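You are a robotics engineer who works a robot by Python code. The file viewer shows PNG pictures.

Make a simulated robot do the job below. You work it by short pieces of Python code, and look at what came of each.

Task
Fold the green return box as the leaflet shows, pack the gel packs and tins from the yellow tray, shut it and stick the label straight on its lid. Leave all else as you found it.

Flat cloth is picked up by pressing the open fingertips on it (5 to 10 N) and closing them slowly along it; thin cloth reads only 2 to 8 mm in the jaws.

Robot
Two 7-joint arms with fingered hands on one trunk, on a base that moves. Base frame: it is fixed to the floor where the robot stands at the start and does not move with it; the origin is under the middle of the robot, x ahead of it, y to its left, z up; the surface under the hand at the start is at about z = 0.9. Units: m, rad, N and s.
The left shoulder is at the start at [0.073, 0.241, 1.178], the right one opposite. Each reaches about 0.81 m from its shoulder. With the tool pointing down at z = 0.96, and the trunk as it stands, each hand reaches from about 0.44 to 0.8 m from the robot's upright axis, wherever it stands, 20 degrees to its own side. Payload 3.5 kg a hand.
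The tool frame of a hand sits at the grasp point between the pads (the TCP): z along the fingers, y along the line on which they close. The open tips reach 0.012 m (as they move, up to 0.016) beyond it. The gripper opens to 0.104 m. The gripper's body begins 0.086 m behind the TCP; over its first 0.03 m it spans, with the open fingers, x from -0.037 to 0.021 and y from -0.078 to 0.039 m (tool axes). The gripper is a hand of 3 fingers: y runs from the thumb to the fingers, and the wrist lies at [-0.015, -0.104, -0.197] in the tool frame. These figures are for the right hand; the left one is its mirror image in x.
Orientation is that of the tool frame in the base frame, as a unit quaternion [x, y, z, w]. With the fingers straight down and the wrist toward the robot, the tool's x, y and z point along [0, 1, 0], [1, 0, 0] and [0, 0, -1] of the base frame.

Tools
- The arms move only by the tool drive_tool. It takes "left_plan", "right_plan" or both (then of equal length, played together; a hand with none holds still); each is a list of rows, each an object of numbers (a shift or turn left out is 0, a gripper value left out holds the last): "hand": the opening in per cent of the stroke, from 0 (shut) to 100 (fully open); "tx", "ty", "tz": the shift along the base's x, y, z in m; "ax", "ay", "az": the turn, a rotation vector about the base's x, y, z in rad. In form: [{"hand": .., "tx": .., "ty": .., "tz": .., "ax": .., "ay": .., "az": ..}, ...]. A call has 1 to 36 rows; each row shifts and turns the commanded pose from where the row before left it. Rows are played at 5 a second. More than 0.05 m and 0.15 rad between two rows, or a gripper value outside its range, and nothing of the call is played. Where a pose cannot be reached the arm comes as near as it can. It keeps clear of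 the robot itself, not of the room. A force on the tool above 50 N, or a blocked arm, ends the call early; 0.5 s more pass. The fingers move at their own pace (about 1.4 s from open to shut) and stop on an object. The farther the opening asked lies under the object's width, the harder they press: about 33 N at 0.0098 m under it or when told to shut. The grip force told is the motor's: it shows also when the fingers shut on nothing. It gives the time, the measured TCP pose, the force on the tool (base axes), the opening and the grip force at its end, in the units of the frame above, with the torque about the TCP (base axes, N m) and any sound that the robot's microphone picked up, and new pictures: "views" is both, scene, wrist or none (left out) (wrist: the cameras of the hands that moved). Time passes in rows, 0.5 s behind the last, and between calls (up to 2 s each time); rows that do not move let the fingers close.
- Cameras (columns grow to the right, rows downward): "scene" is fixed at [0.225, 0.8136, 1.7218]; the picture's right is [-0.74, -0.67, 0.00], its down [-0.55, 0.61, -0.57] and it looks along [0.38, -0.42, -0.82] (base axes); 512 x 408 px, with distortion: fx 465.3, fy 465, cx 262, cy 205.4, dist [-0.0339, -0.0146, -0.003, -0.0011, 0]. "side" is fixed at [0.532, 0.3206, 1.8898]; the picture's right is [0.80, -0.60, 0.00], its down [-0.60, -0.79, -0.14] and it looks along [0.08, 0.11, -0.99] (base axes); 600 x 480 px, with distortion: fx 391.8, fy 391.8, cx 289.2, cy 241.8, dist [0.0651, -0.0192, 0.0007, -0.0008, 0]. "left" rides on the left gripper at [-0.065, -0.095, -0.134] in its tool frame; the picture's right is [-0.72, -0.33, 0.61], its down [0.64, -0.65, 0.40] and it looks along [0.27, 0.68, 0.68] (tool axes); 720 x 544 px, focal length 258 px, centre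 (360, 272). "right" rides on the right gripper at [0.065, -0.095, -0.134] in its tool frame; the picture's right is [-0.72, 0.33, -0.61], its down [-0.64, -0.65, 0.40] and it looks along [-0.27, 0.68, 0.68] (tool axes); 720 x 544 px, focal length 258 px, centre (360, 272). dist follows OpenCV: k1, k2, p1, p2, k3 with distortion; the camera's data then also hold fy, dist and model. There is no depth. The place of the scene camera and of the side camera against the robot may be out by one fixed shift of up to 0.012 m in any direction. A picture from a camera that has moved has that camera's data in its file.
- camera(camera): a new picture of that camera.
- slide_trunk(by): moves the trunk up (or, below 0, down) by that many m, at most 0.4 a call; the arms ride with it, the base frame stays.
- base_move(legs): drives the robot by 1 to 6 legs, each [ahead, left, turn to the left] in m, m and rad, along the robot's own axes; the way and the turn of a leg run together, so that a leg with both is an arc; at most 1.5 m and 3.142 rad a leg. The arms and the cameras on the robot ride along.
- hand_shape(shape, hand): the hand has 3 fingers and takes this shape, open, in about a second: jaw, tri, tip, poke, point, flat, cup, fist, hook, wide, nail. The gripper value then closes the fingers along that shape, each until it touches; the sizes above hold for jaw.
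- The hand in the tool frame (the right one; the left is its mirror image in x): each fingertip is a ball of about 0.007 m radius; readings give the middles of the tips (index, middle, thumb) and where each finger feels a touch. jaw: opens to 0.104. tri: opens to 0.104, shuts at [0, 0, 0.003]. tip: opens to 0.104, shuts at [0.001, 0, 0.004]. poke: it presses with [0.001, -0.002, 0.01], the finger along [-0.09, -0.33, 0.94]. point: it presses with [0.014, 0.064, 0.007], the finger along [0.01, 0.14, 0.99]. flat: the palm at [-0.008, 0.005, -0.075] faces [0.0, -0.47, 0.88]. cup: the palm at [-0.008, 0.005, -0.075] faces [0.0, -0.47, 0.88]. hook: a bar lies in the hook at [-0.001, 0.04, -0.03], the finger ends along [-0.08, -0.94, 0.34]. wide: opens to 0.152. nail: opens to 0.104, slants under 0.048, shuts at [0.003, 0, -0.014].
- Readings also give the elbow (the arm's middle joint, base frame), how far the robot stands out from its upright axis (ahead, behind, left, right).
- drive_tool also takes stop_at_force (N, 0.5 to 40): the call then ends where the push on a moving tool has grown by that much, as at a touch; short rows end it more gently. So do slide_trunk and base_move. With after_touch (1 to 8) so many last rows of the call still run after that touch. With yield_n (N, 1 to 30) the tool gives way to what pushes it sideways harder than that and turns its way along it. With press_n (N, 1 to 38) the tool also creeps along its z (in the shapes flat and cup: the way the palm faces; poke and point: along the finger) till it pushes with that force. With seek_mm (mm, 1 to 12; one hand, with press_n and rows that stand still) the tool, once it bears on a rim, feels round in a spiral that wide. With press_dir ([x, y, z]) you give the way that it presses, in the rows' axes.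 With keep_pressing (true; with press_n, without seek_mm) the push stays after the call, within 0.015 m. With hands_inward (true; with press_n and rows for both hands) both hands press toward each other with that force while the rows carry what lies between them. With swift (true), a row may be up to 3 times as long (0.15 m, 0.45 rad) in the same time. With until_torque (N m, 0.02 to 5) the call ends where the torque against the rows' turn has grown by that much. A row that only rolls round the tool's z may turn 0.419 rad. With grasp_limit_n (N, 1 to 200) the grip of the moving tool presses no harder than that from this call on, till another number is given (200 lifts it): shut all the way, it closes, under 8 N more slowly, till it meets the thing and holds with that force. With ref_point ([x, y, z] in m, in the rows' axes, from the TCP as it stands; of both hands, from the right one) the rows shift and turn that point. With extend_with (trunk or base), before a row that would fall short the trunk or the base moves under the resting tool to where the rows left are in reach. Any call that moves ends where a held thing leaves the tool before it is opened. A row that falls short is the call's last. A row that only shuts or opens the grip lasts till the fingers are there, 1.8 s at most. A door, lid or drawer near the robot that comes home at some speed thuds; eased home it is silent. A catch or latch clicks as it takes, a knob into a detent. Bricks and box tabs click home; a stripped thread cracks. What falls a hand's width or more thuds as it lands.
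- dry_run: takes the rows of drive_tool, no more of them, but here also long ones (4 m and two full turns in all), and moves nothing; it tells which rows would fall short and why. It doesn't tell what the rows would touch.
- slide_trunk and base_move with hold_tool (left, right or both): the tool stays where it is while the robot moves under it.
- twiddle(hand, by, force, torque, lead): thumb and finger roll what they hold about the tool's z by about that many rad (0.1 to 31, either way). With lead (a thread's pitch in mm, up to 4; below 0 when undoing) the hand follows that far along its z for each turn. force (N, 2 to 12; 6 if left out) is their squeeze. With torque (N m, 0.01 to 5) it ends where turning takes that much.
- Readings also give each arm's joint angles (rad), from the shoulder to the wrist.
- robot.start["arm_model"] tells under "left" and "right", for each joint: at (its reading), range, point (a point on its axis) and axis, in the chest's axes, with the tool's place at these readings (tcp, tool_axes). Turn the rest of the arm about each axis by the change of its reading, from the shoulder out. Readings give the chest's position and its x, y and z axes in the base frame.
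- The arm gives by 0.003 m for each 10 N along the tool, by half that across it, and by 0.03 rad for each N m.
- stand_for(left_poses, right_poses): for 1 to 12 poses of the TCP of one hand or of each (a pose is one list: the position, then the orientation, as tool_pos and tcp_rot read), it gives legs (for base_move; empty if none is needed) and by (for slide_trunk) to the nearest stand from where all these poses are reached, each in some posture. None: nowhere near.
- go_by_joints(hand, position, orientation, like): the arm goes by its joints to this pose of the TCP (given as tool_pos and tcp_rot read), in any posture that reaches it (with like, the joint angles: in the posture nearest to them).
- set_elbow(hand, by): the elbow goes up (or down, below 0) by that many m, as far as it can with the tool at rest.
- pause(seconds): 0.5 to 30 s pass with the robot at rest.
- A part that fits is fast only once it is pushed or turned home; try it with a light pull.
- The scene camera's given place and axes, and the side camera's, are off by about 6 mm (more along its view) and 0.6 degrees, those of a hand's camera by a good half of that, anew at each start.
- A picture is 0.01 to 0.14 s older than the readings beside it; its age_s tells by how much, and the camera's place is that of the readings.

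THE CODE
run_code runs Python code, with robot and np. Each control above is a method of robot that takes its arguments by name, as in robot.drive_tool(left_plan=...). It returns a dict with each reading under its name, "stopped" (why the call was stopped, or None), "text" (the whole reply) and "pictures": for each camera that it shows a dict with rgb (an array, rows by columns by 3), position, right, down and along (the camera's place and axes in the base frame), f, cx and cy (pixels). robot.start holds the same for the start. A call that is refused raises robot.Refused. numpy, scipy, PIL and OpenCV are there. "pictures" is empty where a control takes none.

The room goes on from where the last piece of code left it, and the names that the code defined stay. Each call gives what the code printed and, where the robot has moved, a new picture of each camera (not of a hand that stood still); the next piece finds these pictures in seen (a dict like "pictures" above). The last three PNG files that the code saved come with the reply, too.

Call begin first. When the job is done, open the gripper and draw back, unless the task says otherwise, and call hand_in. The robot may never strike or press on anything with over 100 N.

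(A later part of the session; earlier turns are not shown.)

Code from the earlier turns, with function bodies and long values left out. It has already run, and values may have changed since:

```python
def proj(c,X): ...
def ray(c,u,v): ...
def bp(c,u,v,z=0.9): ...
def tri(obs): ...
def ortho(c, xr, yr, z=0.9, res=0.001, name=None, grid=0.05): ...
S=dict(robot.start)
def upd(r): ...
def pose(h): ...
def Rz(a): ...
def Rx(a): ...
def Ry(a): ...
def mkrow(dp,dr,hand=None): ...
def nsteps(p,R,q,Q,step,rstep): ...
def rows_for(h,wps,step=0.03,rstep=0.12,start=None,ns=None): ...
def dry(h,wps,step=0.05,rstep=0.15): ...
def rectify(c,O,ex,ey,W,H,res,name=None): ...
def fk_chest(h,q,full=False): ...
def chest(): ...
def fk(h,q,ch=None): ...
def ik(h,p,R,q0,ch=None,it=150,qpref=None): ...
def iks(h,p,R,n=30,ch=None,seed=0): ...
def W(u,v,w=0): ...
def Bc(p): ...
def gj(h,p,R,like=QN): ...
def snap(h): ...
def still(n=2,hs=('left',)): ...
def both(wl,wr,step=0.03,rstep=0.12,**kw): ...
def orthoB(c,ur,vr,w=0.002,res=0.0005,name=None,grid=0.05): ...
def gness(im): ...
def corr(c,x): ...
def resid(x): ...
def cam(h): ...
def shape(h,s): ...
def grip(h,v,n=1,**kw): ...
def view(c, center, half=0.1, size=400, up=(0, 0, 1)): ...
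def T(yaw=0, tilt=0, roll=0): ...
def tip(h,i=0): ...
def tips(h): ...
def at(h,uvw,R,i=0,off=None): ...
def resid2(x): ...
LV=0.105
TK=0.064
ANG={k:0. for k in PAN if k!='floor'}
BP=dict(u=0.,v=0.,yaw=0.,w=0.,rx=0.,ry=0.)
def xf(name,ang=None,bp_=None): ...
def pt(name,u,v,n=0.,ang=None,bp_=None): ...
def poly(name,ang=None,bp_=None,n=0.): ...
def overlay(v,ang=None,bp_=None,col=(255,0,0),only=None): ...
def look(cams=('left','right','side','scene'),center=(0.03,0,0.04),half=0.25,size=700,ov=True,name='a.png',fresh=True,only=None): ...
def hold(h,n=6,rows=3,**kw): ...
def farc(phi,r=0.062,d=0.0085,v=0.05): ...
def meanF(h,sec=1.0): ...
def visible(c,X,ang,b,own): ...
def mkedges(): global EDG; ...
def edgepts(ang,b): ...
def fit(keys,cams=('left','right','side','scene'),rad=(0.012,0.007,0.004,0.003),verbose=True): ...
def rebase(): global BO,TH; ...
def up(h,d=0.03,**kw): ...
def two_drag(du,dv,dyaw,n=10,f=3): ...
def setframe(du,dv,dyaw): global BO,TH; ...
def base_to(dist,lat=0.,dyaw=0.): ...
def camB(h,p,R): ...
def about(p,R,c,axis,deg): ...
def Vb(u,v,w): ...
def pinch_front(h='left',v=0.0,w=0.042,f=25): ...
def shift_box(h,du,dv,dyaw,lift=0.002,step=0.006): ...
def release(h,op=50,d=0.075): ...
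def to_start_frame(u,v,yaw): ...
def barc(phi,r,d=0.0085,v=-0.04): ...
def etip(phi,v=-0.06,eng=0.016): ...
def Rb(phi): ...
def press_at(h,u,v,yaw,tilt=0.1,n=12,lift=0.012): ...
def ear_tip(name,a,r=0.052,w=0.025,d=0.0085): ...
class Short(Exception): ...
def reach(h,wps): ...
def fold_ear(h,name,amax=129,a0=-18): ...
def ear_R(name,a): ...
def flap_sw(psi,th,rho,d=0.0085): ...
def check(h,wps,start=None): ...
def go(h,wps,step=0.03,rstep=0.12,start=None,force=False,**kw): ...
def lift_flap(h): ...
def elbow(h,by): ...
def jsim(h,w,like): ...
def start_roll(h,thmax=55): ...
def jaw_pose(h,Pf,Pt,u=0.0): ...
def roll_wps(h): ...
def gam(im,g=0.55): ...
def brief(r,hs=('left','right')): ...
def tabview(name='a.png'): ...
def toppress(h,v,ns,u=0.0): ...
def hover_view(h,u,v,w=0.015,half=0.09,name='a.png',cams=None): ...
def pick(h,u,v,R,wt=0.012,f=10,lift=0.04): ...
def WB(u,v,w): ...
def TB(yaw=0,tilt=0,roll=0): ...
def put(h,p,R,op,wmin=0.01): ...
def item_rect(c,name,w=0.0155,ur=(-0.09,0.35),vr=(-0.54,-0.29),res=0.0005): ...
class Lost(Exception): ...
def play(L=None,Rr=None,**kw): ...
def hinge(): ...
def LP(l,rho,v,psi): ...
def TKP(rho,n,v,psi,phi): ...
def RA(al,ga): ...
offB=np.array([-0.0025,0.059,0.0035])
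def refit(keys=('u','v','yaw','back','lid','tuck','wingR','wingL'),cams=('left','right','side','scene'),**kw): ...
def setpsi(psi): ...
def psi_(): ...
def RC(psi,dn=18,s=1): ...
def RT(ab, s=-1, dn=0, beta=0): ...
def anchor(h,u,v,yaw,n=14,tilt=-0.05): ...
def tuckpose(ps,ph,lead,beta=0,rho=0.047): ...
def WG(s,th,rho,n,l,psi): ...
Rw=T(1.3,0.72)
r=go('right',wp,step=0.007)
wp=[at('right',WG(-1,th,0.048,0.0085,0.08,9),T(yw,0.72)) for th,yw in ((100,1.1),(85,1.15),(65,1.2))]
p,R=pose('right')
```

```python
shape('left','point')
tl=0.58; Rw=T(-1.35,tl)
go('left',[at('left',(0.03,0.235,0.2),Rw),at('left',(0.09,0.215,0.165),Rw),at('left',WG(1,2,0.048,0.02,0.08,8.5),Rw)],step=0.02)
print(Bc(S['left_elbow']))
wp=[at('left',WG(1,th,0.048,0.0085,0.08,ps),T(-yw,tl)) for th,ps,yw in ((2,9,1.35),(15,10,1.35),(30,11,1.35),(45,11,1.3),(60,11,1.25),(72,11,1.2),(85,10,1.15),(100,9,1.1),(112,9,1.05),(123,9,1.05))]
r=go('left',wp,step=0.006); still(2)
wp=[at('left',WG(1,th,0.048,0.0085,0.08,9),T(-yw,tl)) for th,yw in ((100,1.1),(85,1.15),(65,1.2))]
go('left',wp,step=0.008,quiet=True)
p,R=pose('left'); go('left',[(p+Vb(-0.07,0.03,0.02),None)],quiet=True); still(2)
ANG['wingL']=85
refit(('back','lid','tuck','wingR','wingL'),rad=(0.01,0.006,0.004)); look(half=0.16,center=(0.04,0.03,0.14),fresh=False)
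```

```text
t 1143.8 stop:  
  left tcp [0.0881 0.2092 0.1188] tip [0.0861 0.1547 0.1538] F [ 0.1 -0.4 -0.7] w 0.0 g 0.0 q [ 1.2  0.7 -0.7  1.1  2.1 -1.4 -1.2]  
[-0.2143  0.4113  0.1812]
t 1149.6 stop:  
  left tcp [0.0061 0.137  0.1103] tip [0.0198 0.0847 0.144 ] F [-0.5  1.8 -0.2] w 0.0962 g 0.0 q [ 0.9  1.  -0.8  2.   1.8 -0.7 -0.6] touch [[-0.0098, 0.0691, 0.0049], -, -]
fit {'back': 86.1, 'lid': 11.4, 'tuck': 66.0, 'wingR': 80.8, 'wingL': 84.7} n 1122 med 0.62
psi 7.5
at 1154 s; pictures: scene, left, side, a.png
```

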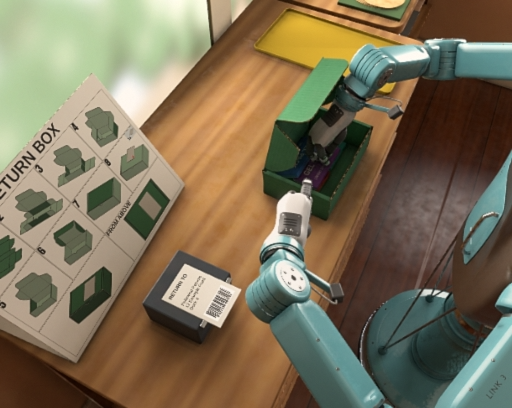

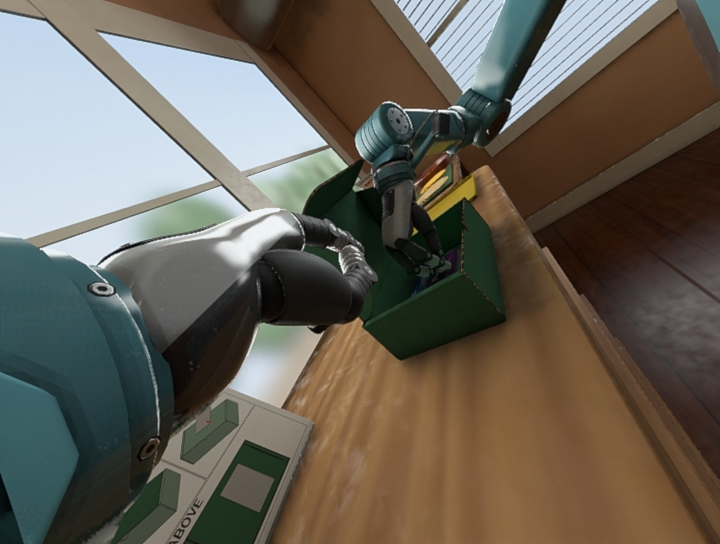

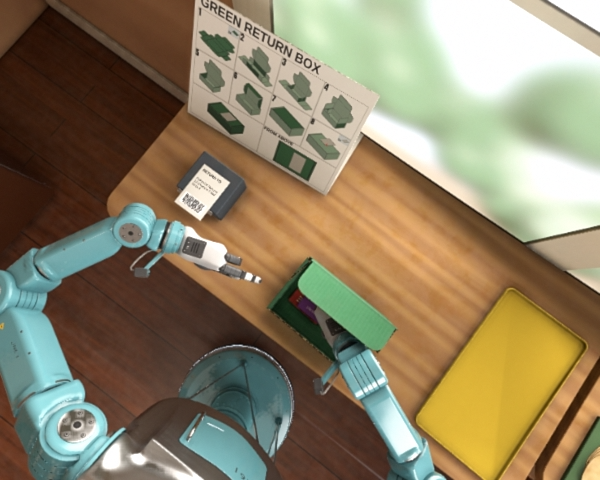

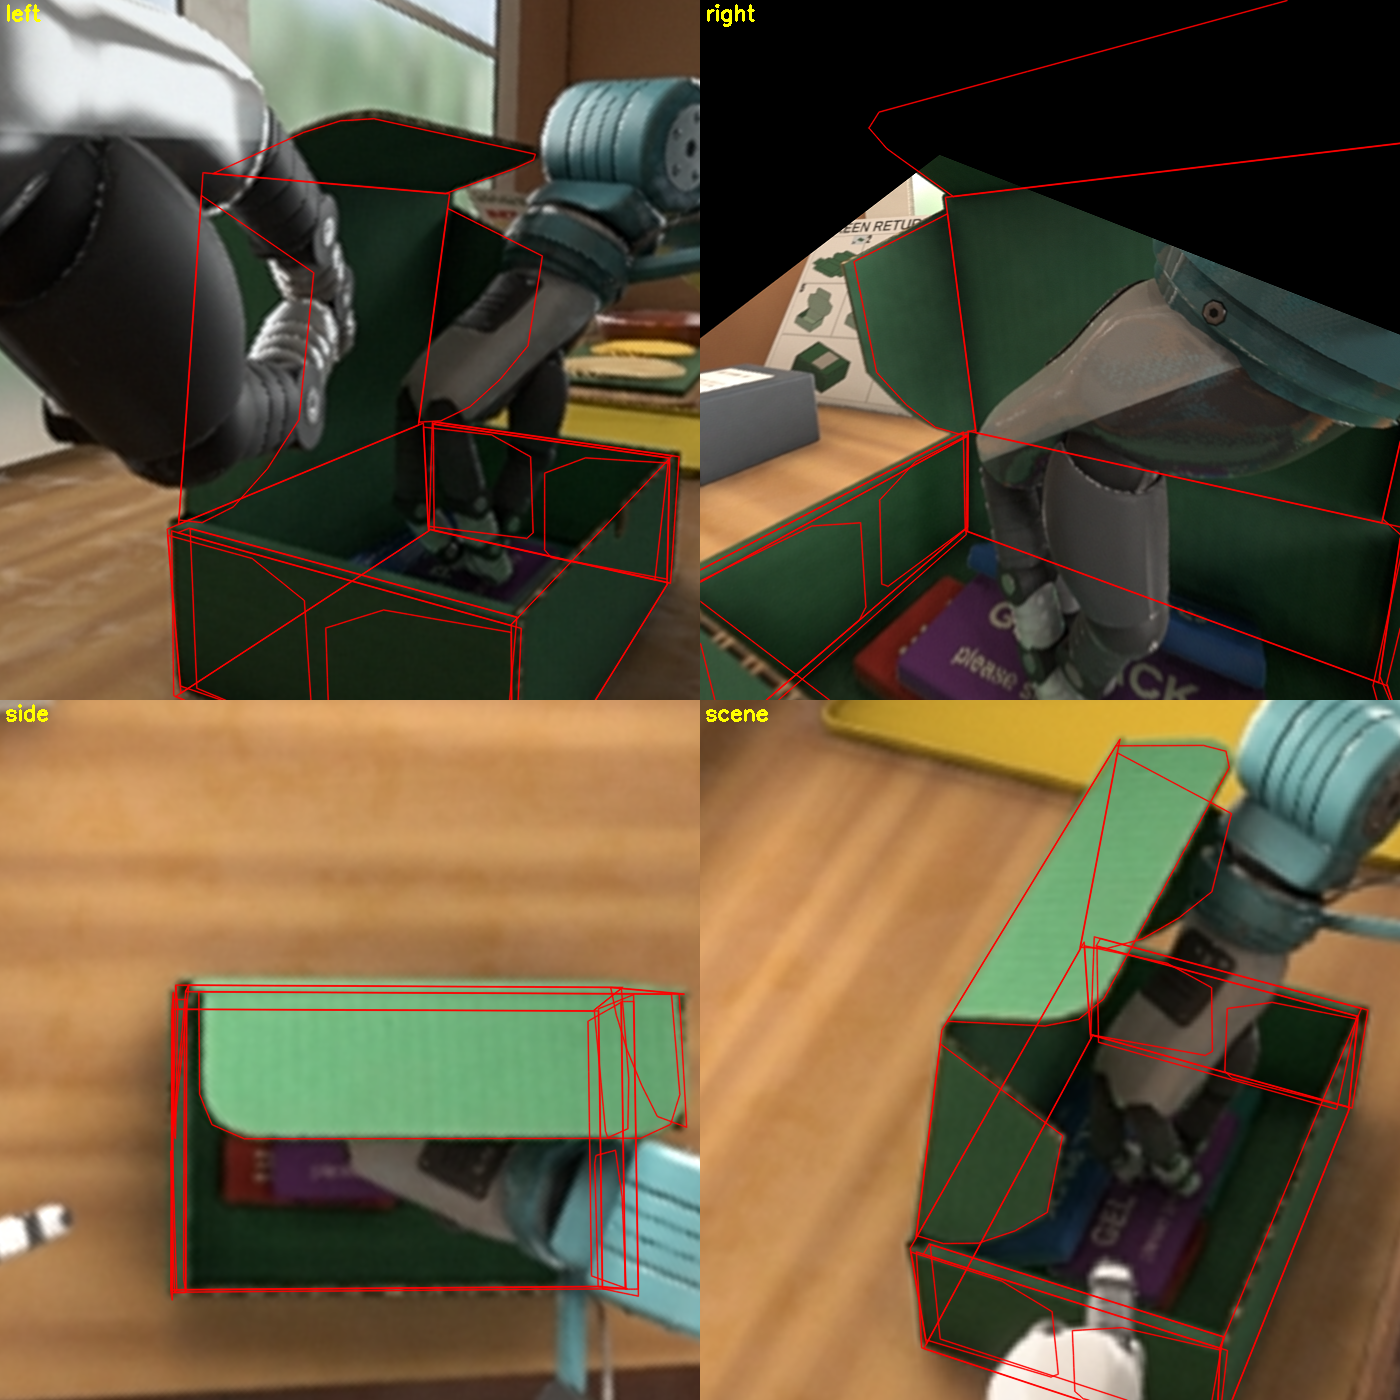

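```python
up('right',0.02,quiet=True); go('right',[(W(-0.04,-0.02,0.10),None),(W(-0.055,-0.12,0.125),None),(W(-0.05,-0.22,0.14),T(1.2,tl))],step=0.02)
shape('right','point')
def wingsw(seq,ps=8,**kw):
    wl=[at('left',WG(1,th,0.048,0.0085,0.08,ps),T(-yw,tl)) for th,yw in seq]
    wr=[at('right',WG(-1,th,0.048,0.0085,0.08,ps),T(yw,tl)) for th,yw in seq]
    return both(wl,wr,**kw)
wingsw([(62,1.2)],step=0.02,quiet=True); still(2,('left','right'))
wingsw([(85,1.15),(100,1.1),(114,1.05),(127,1.05)],step=0.006); still(2,('left','right'))
wingsw([(100,1.1),(85,1.15),(62,1.2)],step=0.008,quiet=True)
both([at('left',(-0.07,0.17,0.2),T(-0.9,0.3))],[at('right',(-0.07,-0.17,0.2),T(0.9,0.3))],quiet=True); still(3,('left','right'))
ANG['wingL']=88; ANG['wingR']=88
refit(rad=(0.01,0.006,0.004)); look(half=0.16,center=(0.04,0.0,0.14),fresh=False)
```

```text
t 1157.7 stop:  
  right tcp [-0.0496 -0.2183  0.1389] tip [-0.0555 -0.2154  0.1359] F [ 0.3  0.1 -0.3] w 0.0 g 32.8 q [ 0.3  1.1 -0.   2.1  2.  -0.9 -0.8]  
t 1164.1 stop:  
  left tcp [0.0094 0.1354 0.1139] tip [0.0224 0.0849 0.1471] F [-1.   2.4 -0.5] w 0.0961 g 0.1 q [ 0.9  1.  -0.8  2.   1.8 -0.7 -0.6] touch [[-0.0106, 0.067, 0.0055], -, -]
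  right tcp [ 0.0096 -0.1373  0.1117] tip [ 0.0235 -0.0854  0.1454] F [-0.1 -1.6  1.2] w 0.0 g 0.1 q [ 0.7  0.9 -0.4  2.1  1.5 -0.8 -0.4] touch [[0.011, 0.0686, 0.0057], -, -]
fit {'u': -0.0002, 'v': -0.002, 'yaw': 0.0094, 'back': 86.1, 'lid': 11.1, 'tuck': 67.8, 'wingR': 91.9, 'wingL': 82.9} n 1240 med 0.62
psi 7.3
at 1170 s; pictures: scene, right, left, side, a.png
```

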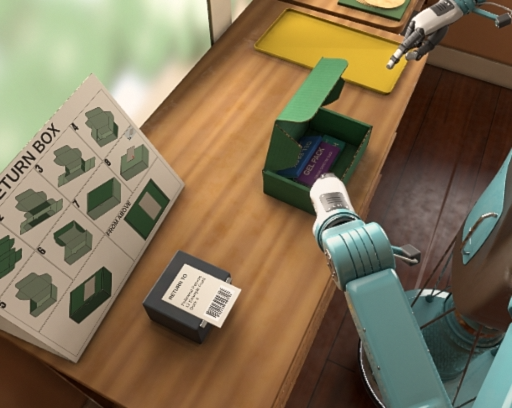

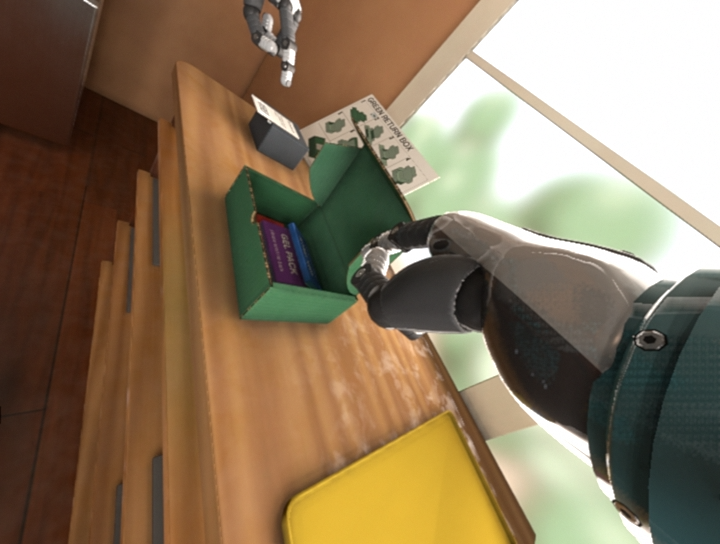

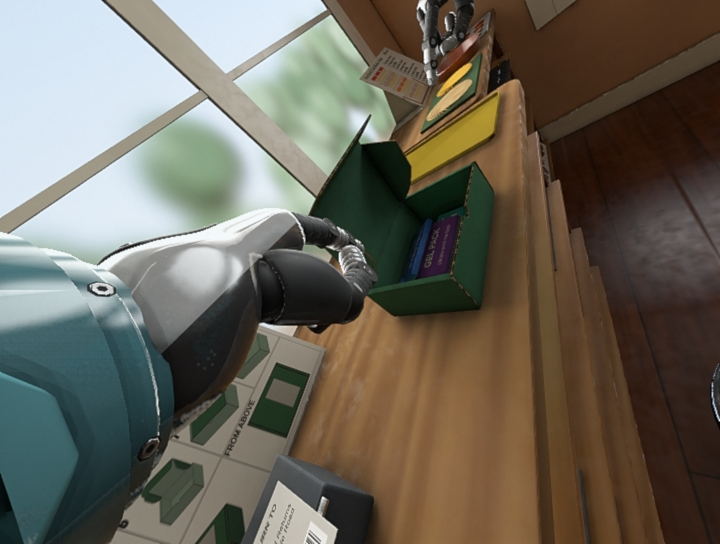

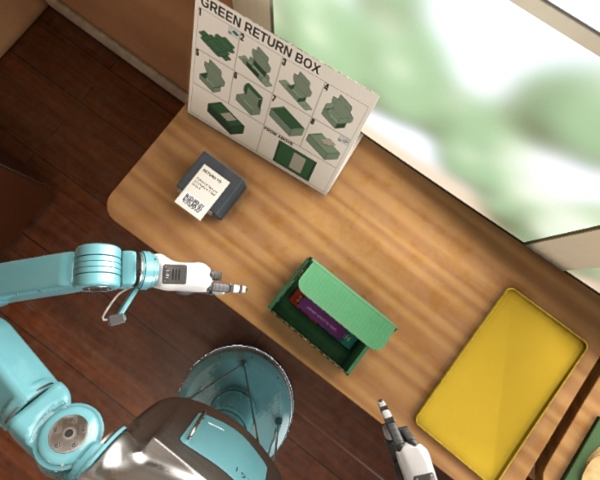

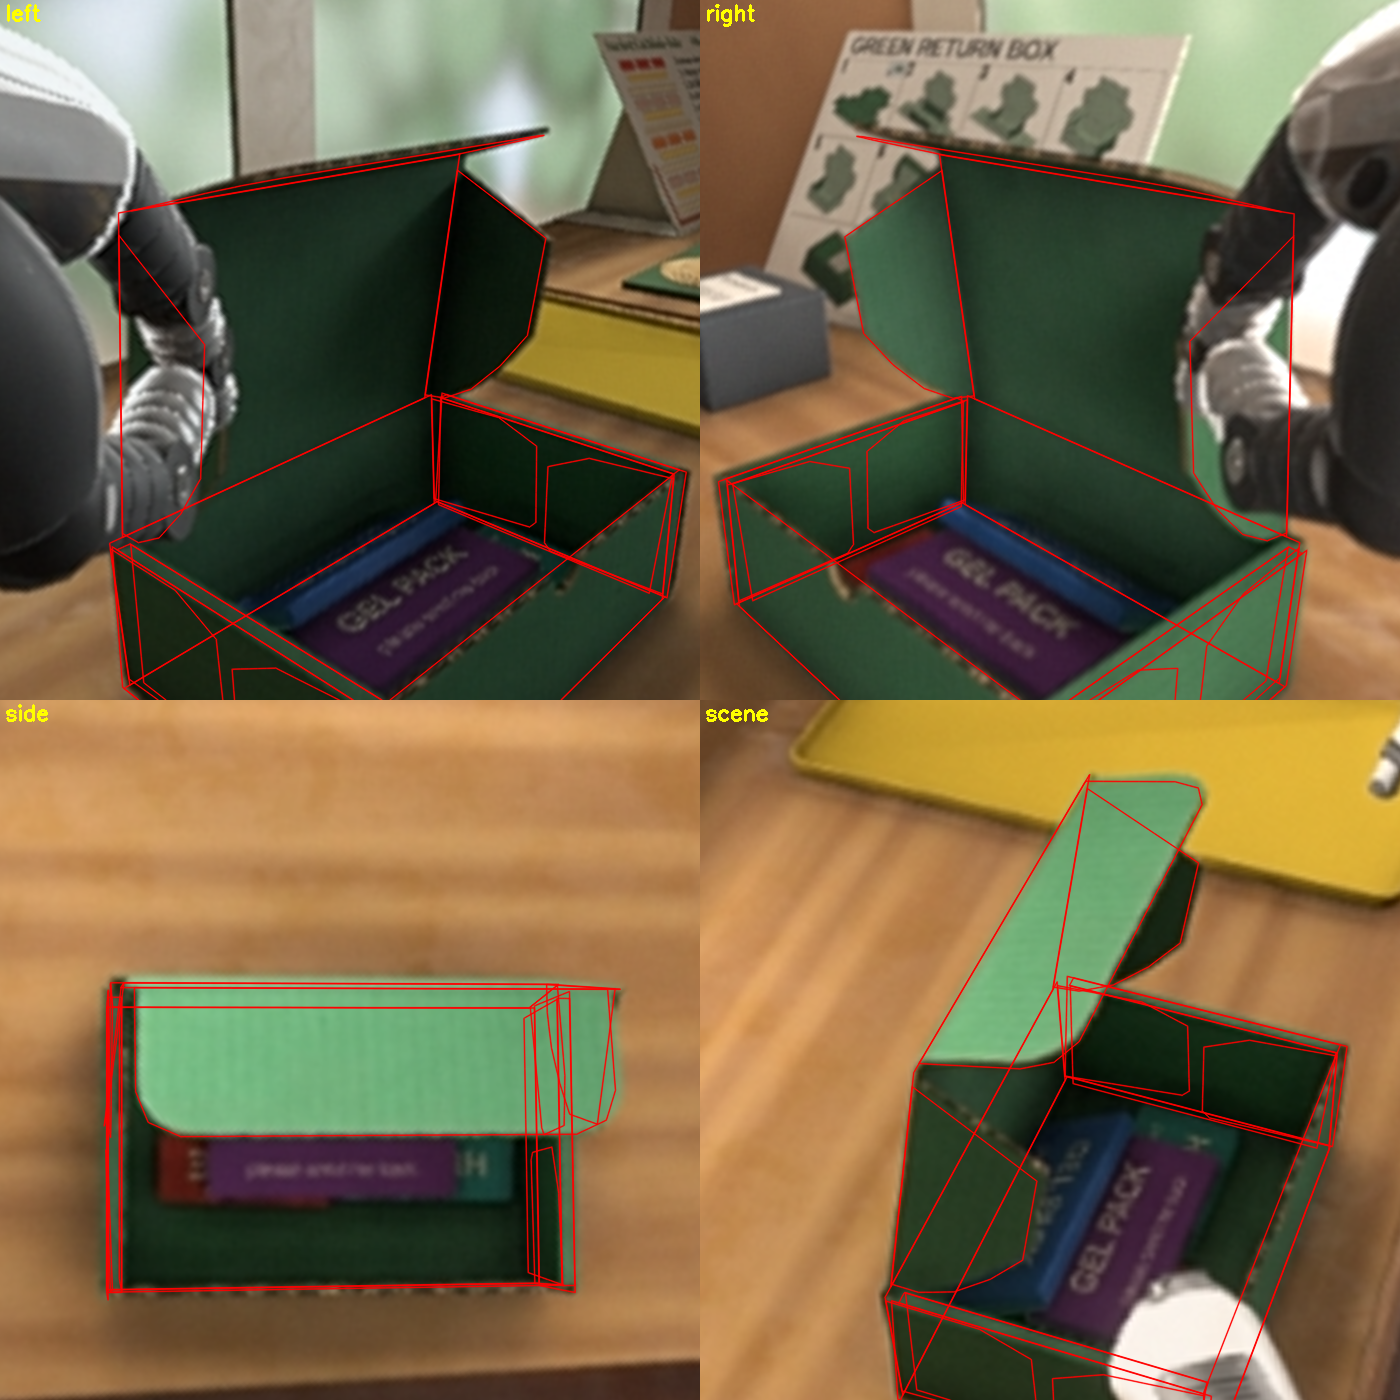

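```python
rebase(); ANG['wingL']=88; ANG['wingR']=90
go('left',[at('left',(-0.05,0.22,0.16),T(-1.1,0.1))],quiet=True); shape('left','jaw'); grip('left',0,1)
go('left',[(W(-0.015,0.25,0.11),T(-1.1,0.1))],quiet=True)
go('right',[at('right',(-0.06,-0.2,0.28),T(0.5,0.0))],quiet=True); shape('right','jaw')
RB=T(0.05,0); ph=67.5
go('right',[at('right',TKP(0.016,0.05,0,7.3,ph),RB,off=offB),at('right',TKP(0.016,0.018,0,7.3,ph),RB,off=offB)],quiet=True); still(2,('right',))
wp=[at('right',TKP(0.016,0.0085,0,ps,ph),RB,off=offB) for ps in (7.3,15,23,31,40)]
r=go('right',wp,step=0.006,stop_at_force=8)
setpsi(39); refit(rad=(0.012,0.007,0.004)); look(half=0.17,center=(0.0,0.0,0.11),fresh=False)
```

```text
box vs start [ 0.0029 -0.0093  0.    ] 0.003
t 1186.7 stop:  
  right tcp [-0.0917 -0.001   0.1909] tip [-0.033   0.0074  0.1885] F [-0.1  0.9  2.8] w 0.1039 g 0.1 q [ 2.   0.3 -1.4  2.1  1.3 -1.8  1.8] touch [-, [-0.0116, 0.0617, 0.0124], -]
fit {'u': -0.0, 'v': -0.0012, 'yaw': -0.0015, 'back': 86.4, 'lid': 43.0, 'tuck': 71.4, 'wingR': 93.3, 'wingL': 89.7} n 935 med 0.49
psi 39.4
at 1187 s; pictures: scene, right, left, side, a.png
```

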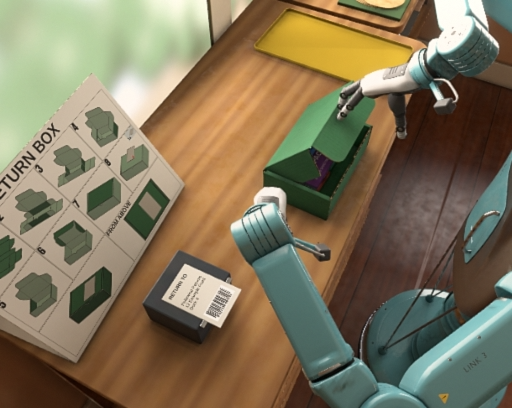

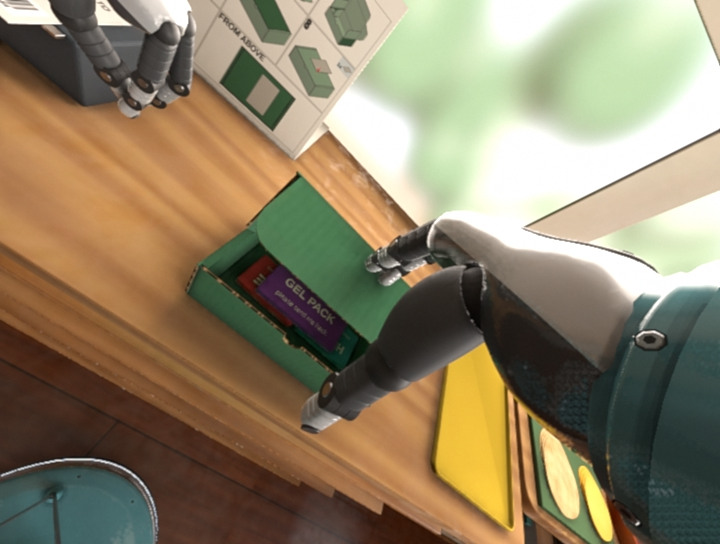

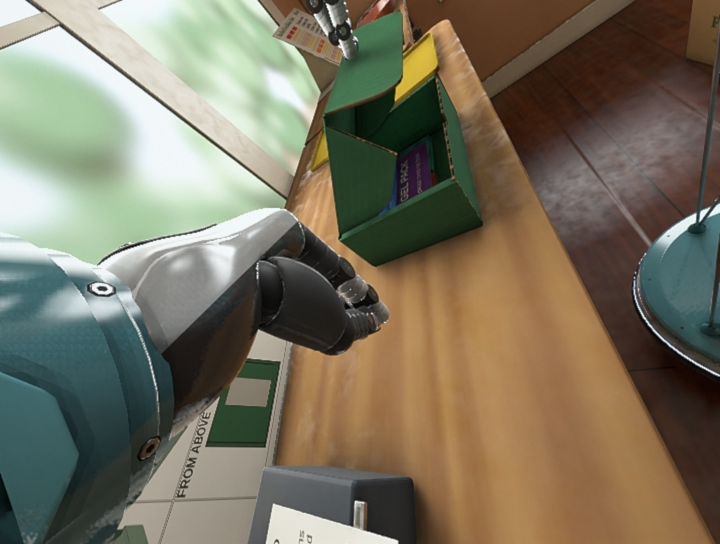

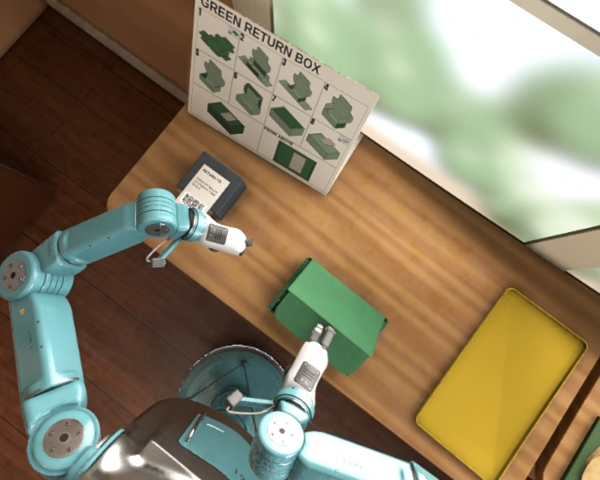

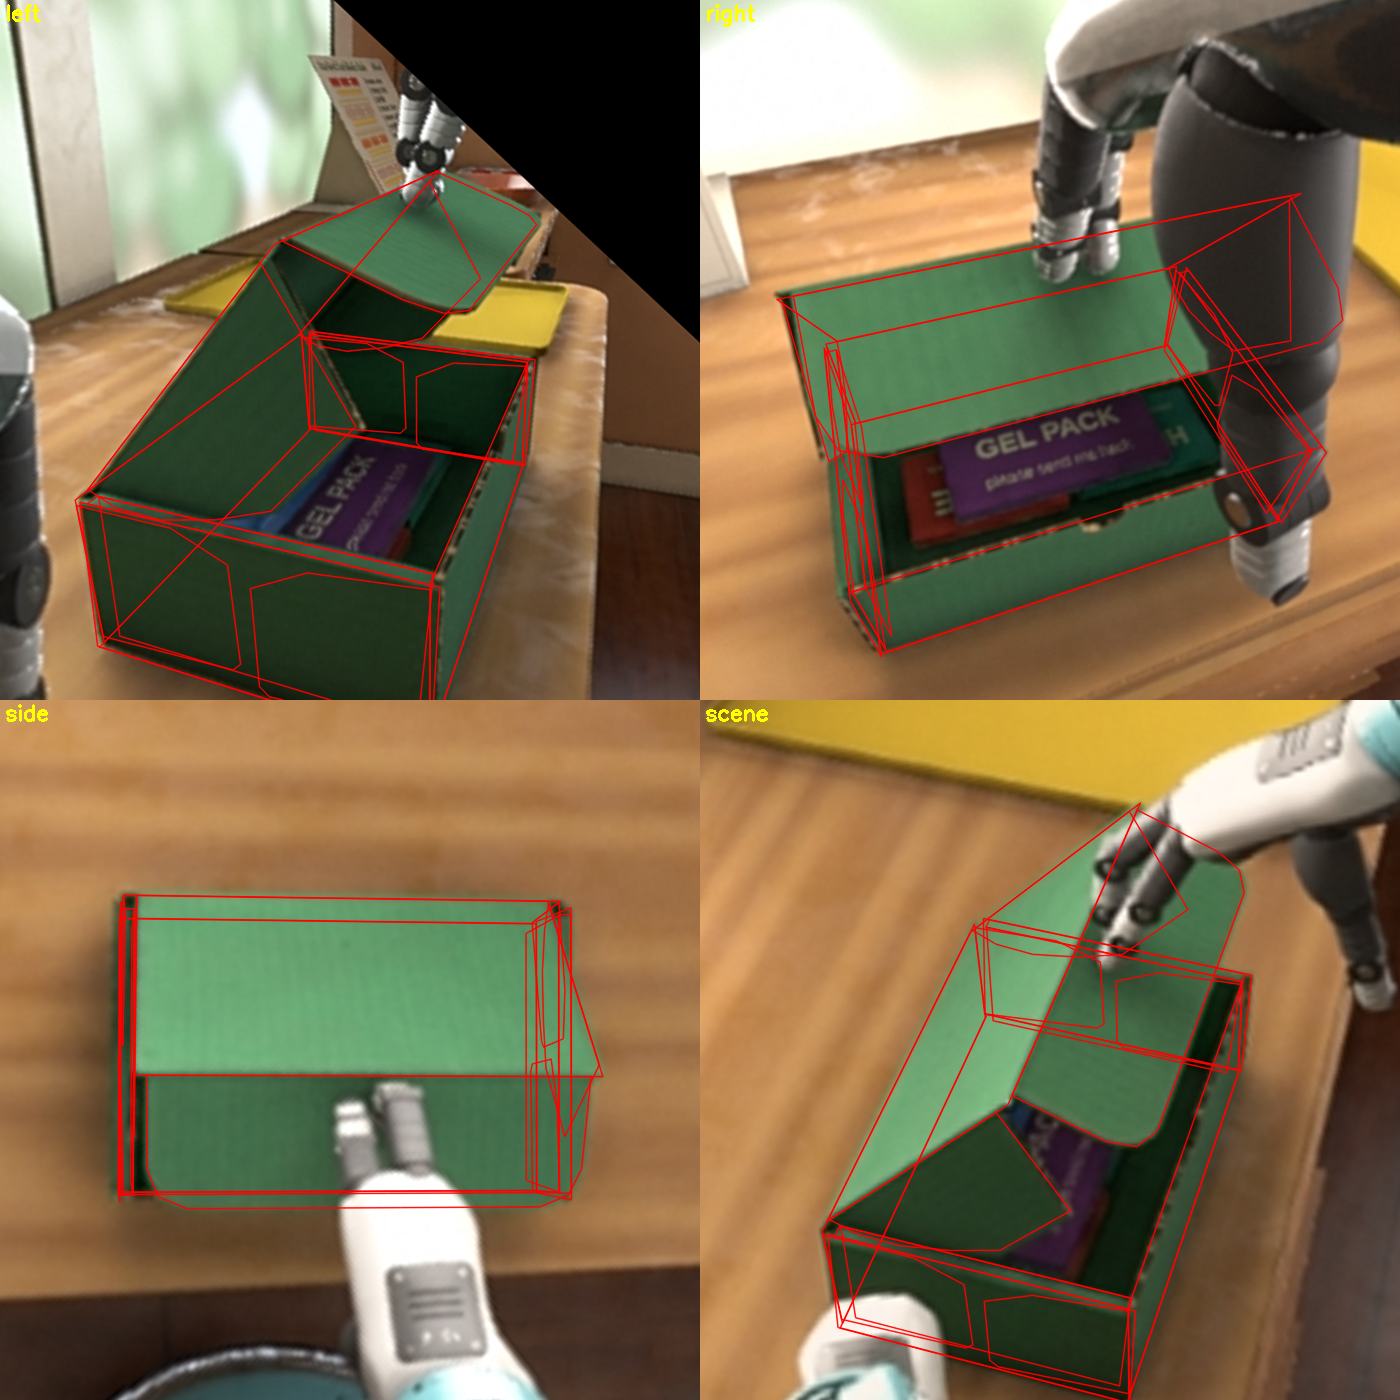

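```python
wp=[at('right',TKP(0.014,0.0085,0,ps,70),RB,off=offB) for ps in (48,55,62)]
r=go('right',wp,step=0.006,stop_at_force=8)
wp=[at('right',TKP(0.014,0.0085,0,ps,68),RB,off=offB) for ps in (55,45,35,25)]
go('right',wp,step=0.008,quiet=True); up('right',0.025,quiet=True)
grip('right',92,2); print(S['right_fingertips'])
setpsi(32); ANG['tuck']=68
refit(('u','v','yaw','lid','tuck'),rad=(0.02,0.012,0.007,0.004)); refit(('u','v','yaw','back','lid','tuck')); look(half=0.17,center=(0.0,0.0,0.11),fresh=False)
```

```text
t 1189.7 stop:  
  right tcp [-0.1253  0.0014  0.1398] tip [-0.0666  0.0095  0.1366] F [-1.5 -1.3  2.3] w 0.1039 g 0.2 q [ 2.   0.2 -1.6  2.3  1.2 -1.7  2. ] touch [-, [-0.0148, 0.0627, 0.0111], -]
[[0.0054, 0.051, 0.0051], [-0.0107, 0.0544, 0.004], [0.0003, -0.0551, 0.0027]]
fit {'u': 0.003, 'v': -0.0008, 'yaw': -0.0027, 'lid': 37.6, 'tuck': 70.1} n 1038 med 0.54
psi 34.0
fit {'u': 0.003, 'v': -0.0007, 'yaw': -0.0029, 'back': 86.3, 'lid': 37.7, 'tuck': 70.2} n 1032 med 0.5
psi 34.0
at 1195 s; pictures: scene, right, side, a.png
```

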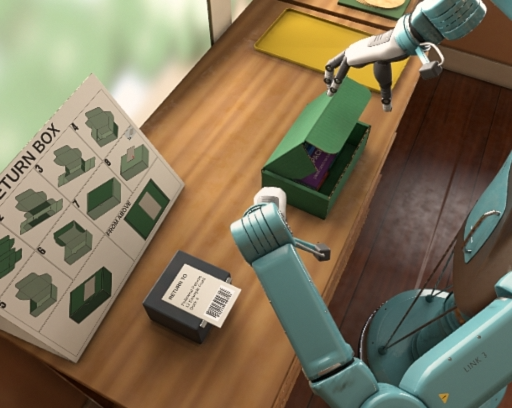

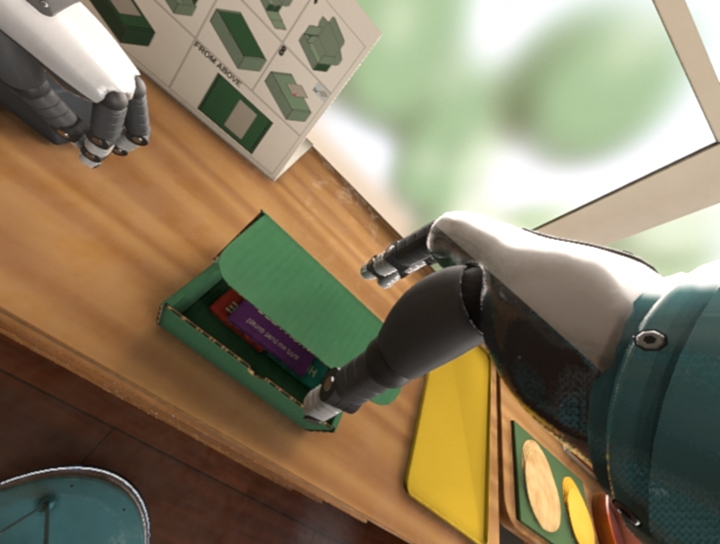

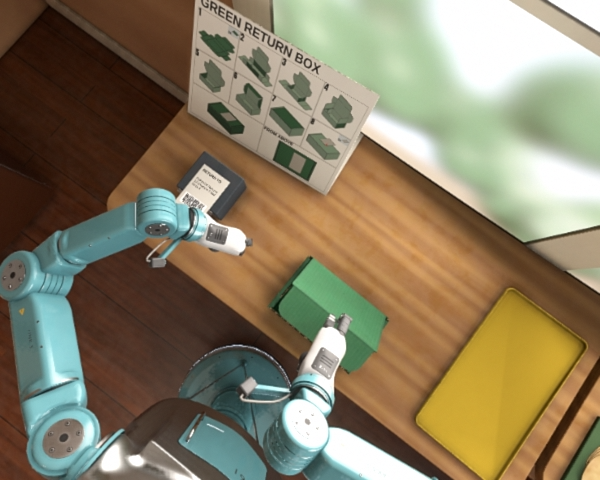

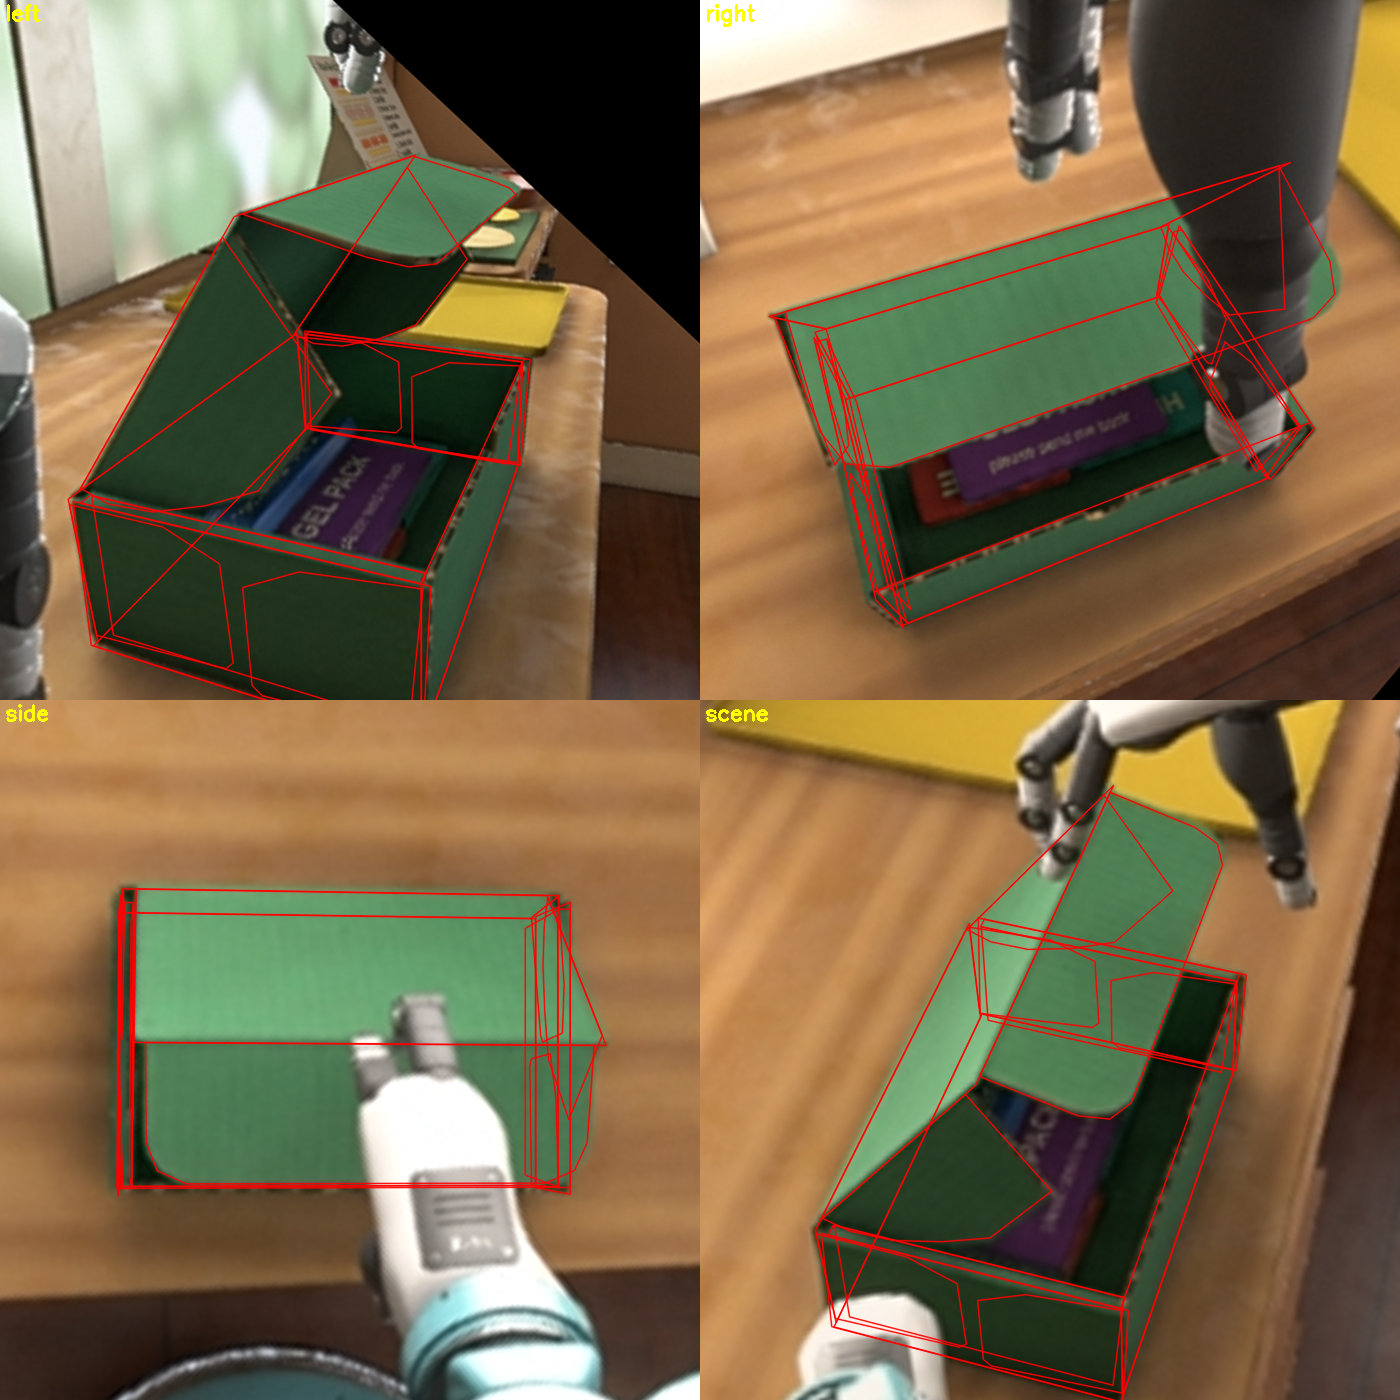

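```python
rebase()
oF=np.array([-0.0025,0.053,0.0045]); oT=np.array([0,-0.055,0.0027]); DD=np.linalg.norm((oF-oT)[1:])
def fpose(ps,l,tilt=0,n=0.0085):
    return at('right',LP(l,-n,-0.0025,ps),T(0,tilt),off=oF)
def spose(ps,ph,rho):
    t=TKP(rho,0.0085,0,ps,ph); ls=np.linspace(0.02,0.14,481)
    d=np.array([np.linalg.norm((LP(l,-0.0085,0,ps)-t)) for l in ls]); l=ls[np.argmin(abs(d-DD))]; f=LP(l,-0.0085,0,ps)
    tilt=np.arctan2(f[2]-t[2],f[0]-t[0])+np.arctan2((oF-oT)[2],(oF-oT)[1])
    print('ps',ps,'ph',ph,'l',round(l,3),'tilt',round(tilt,2),'thumb',t.round(3),'edge',TKP(TK,0.0015,0,ps,ph).round(4))
    return at('right',t,T(0,tilt),off=oT)
w0=[fpose(34,0.125,0,0.035),fpose(34,0.125,0,0.014)]
w1=[fpose(34,0.125),fpose(42,0.115),fpose(50,0.10,-0.05),spose(56,68,0.055),spose(57,80,0.052),spose(58,92,0.05),spose(60,104,0.048)]
go('right',w0,step=0.015,quiet=True)
r=go('right',w1,step=0.005,stop_at_force=16); print(tips('right'))
setpsi(60); ANG['tuck']=100
refit(('u','v','yaw','lid','tuck'),rad=(0.015,0.01,0.006,0.004)); refit(('u','v','yaw','back','lid','tuck')); look(half=0.13,center=(-0.02,0.03,0.09),fresh=False)
```

```text
box vs start [ 0.0059 -0.0099  0.    ] 0.0
ps 56 ph 68 l 0.081 tilt -0.03 thumb [-0.092  0.     0.13 ] edge [-0.0952  0.      0.1189]
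ps 57 ph 80 l 0.071 tilt 0.01 thumb [-0.084  0.     0.119] edge [-0.0875  0.      0.1056]
ps 58 ph 92 l 0.06 tilt 0.03 thumb [-0.076  0.     0.11 ] edge [-0.0774  0.      0.0945]
ps 60 ph 104 l 0.05 tilt 0.05 thumb [-0.068  0.     0.101] edge [-0.0658  0.      0.0838]
t 1201.6 stop:  
  right tcp [-0.0163  0.0007  0.1062] tip [0.039  0.008  0.1048] F [-2.   0.3  2.9] w 0.1 g 0.1 q [ 1.9  0.3 -1.7  2.   1.  -1.6  1.8] touch [[0.0063, 0.0522, 0.01], [-0.0105, 0.0519, 0.0095], [0.0002, -0.0538, 0.0054]]
[[ 0.039   0.008   0.1048]
 [ 0.0382 -0.01    0.1045]
 [-0.0743  0.0007  0.1011]]
fit {'u': 0.0074, 'v': -0.0003, 'yaw': -0.0093, 'lid': 65.1, 'tuck': 85.9} n 820 med 0.54
psi 61.4
fit {'u': 0.0073, 'v': -0.0002, 'yaw': -0.0083, 'back': 85.8, 'lid': 65.7, 'tuck': 85.7} n 822 med 0.48
psi 61.4
at 1202 s; pictures: scene, right, side, a.png
```

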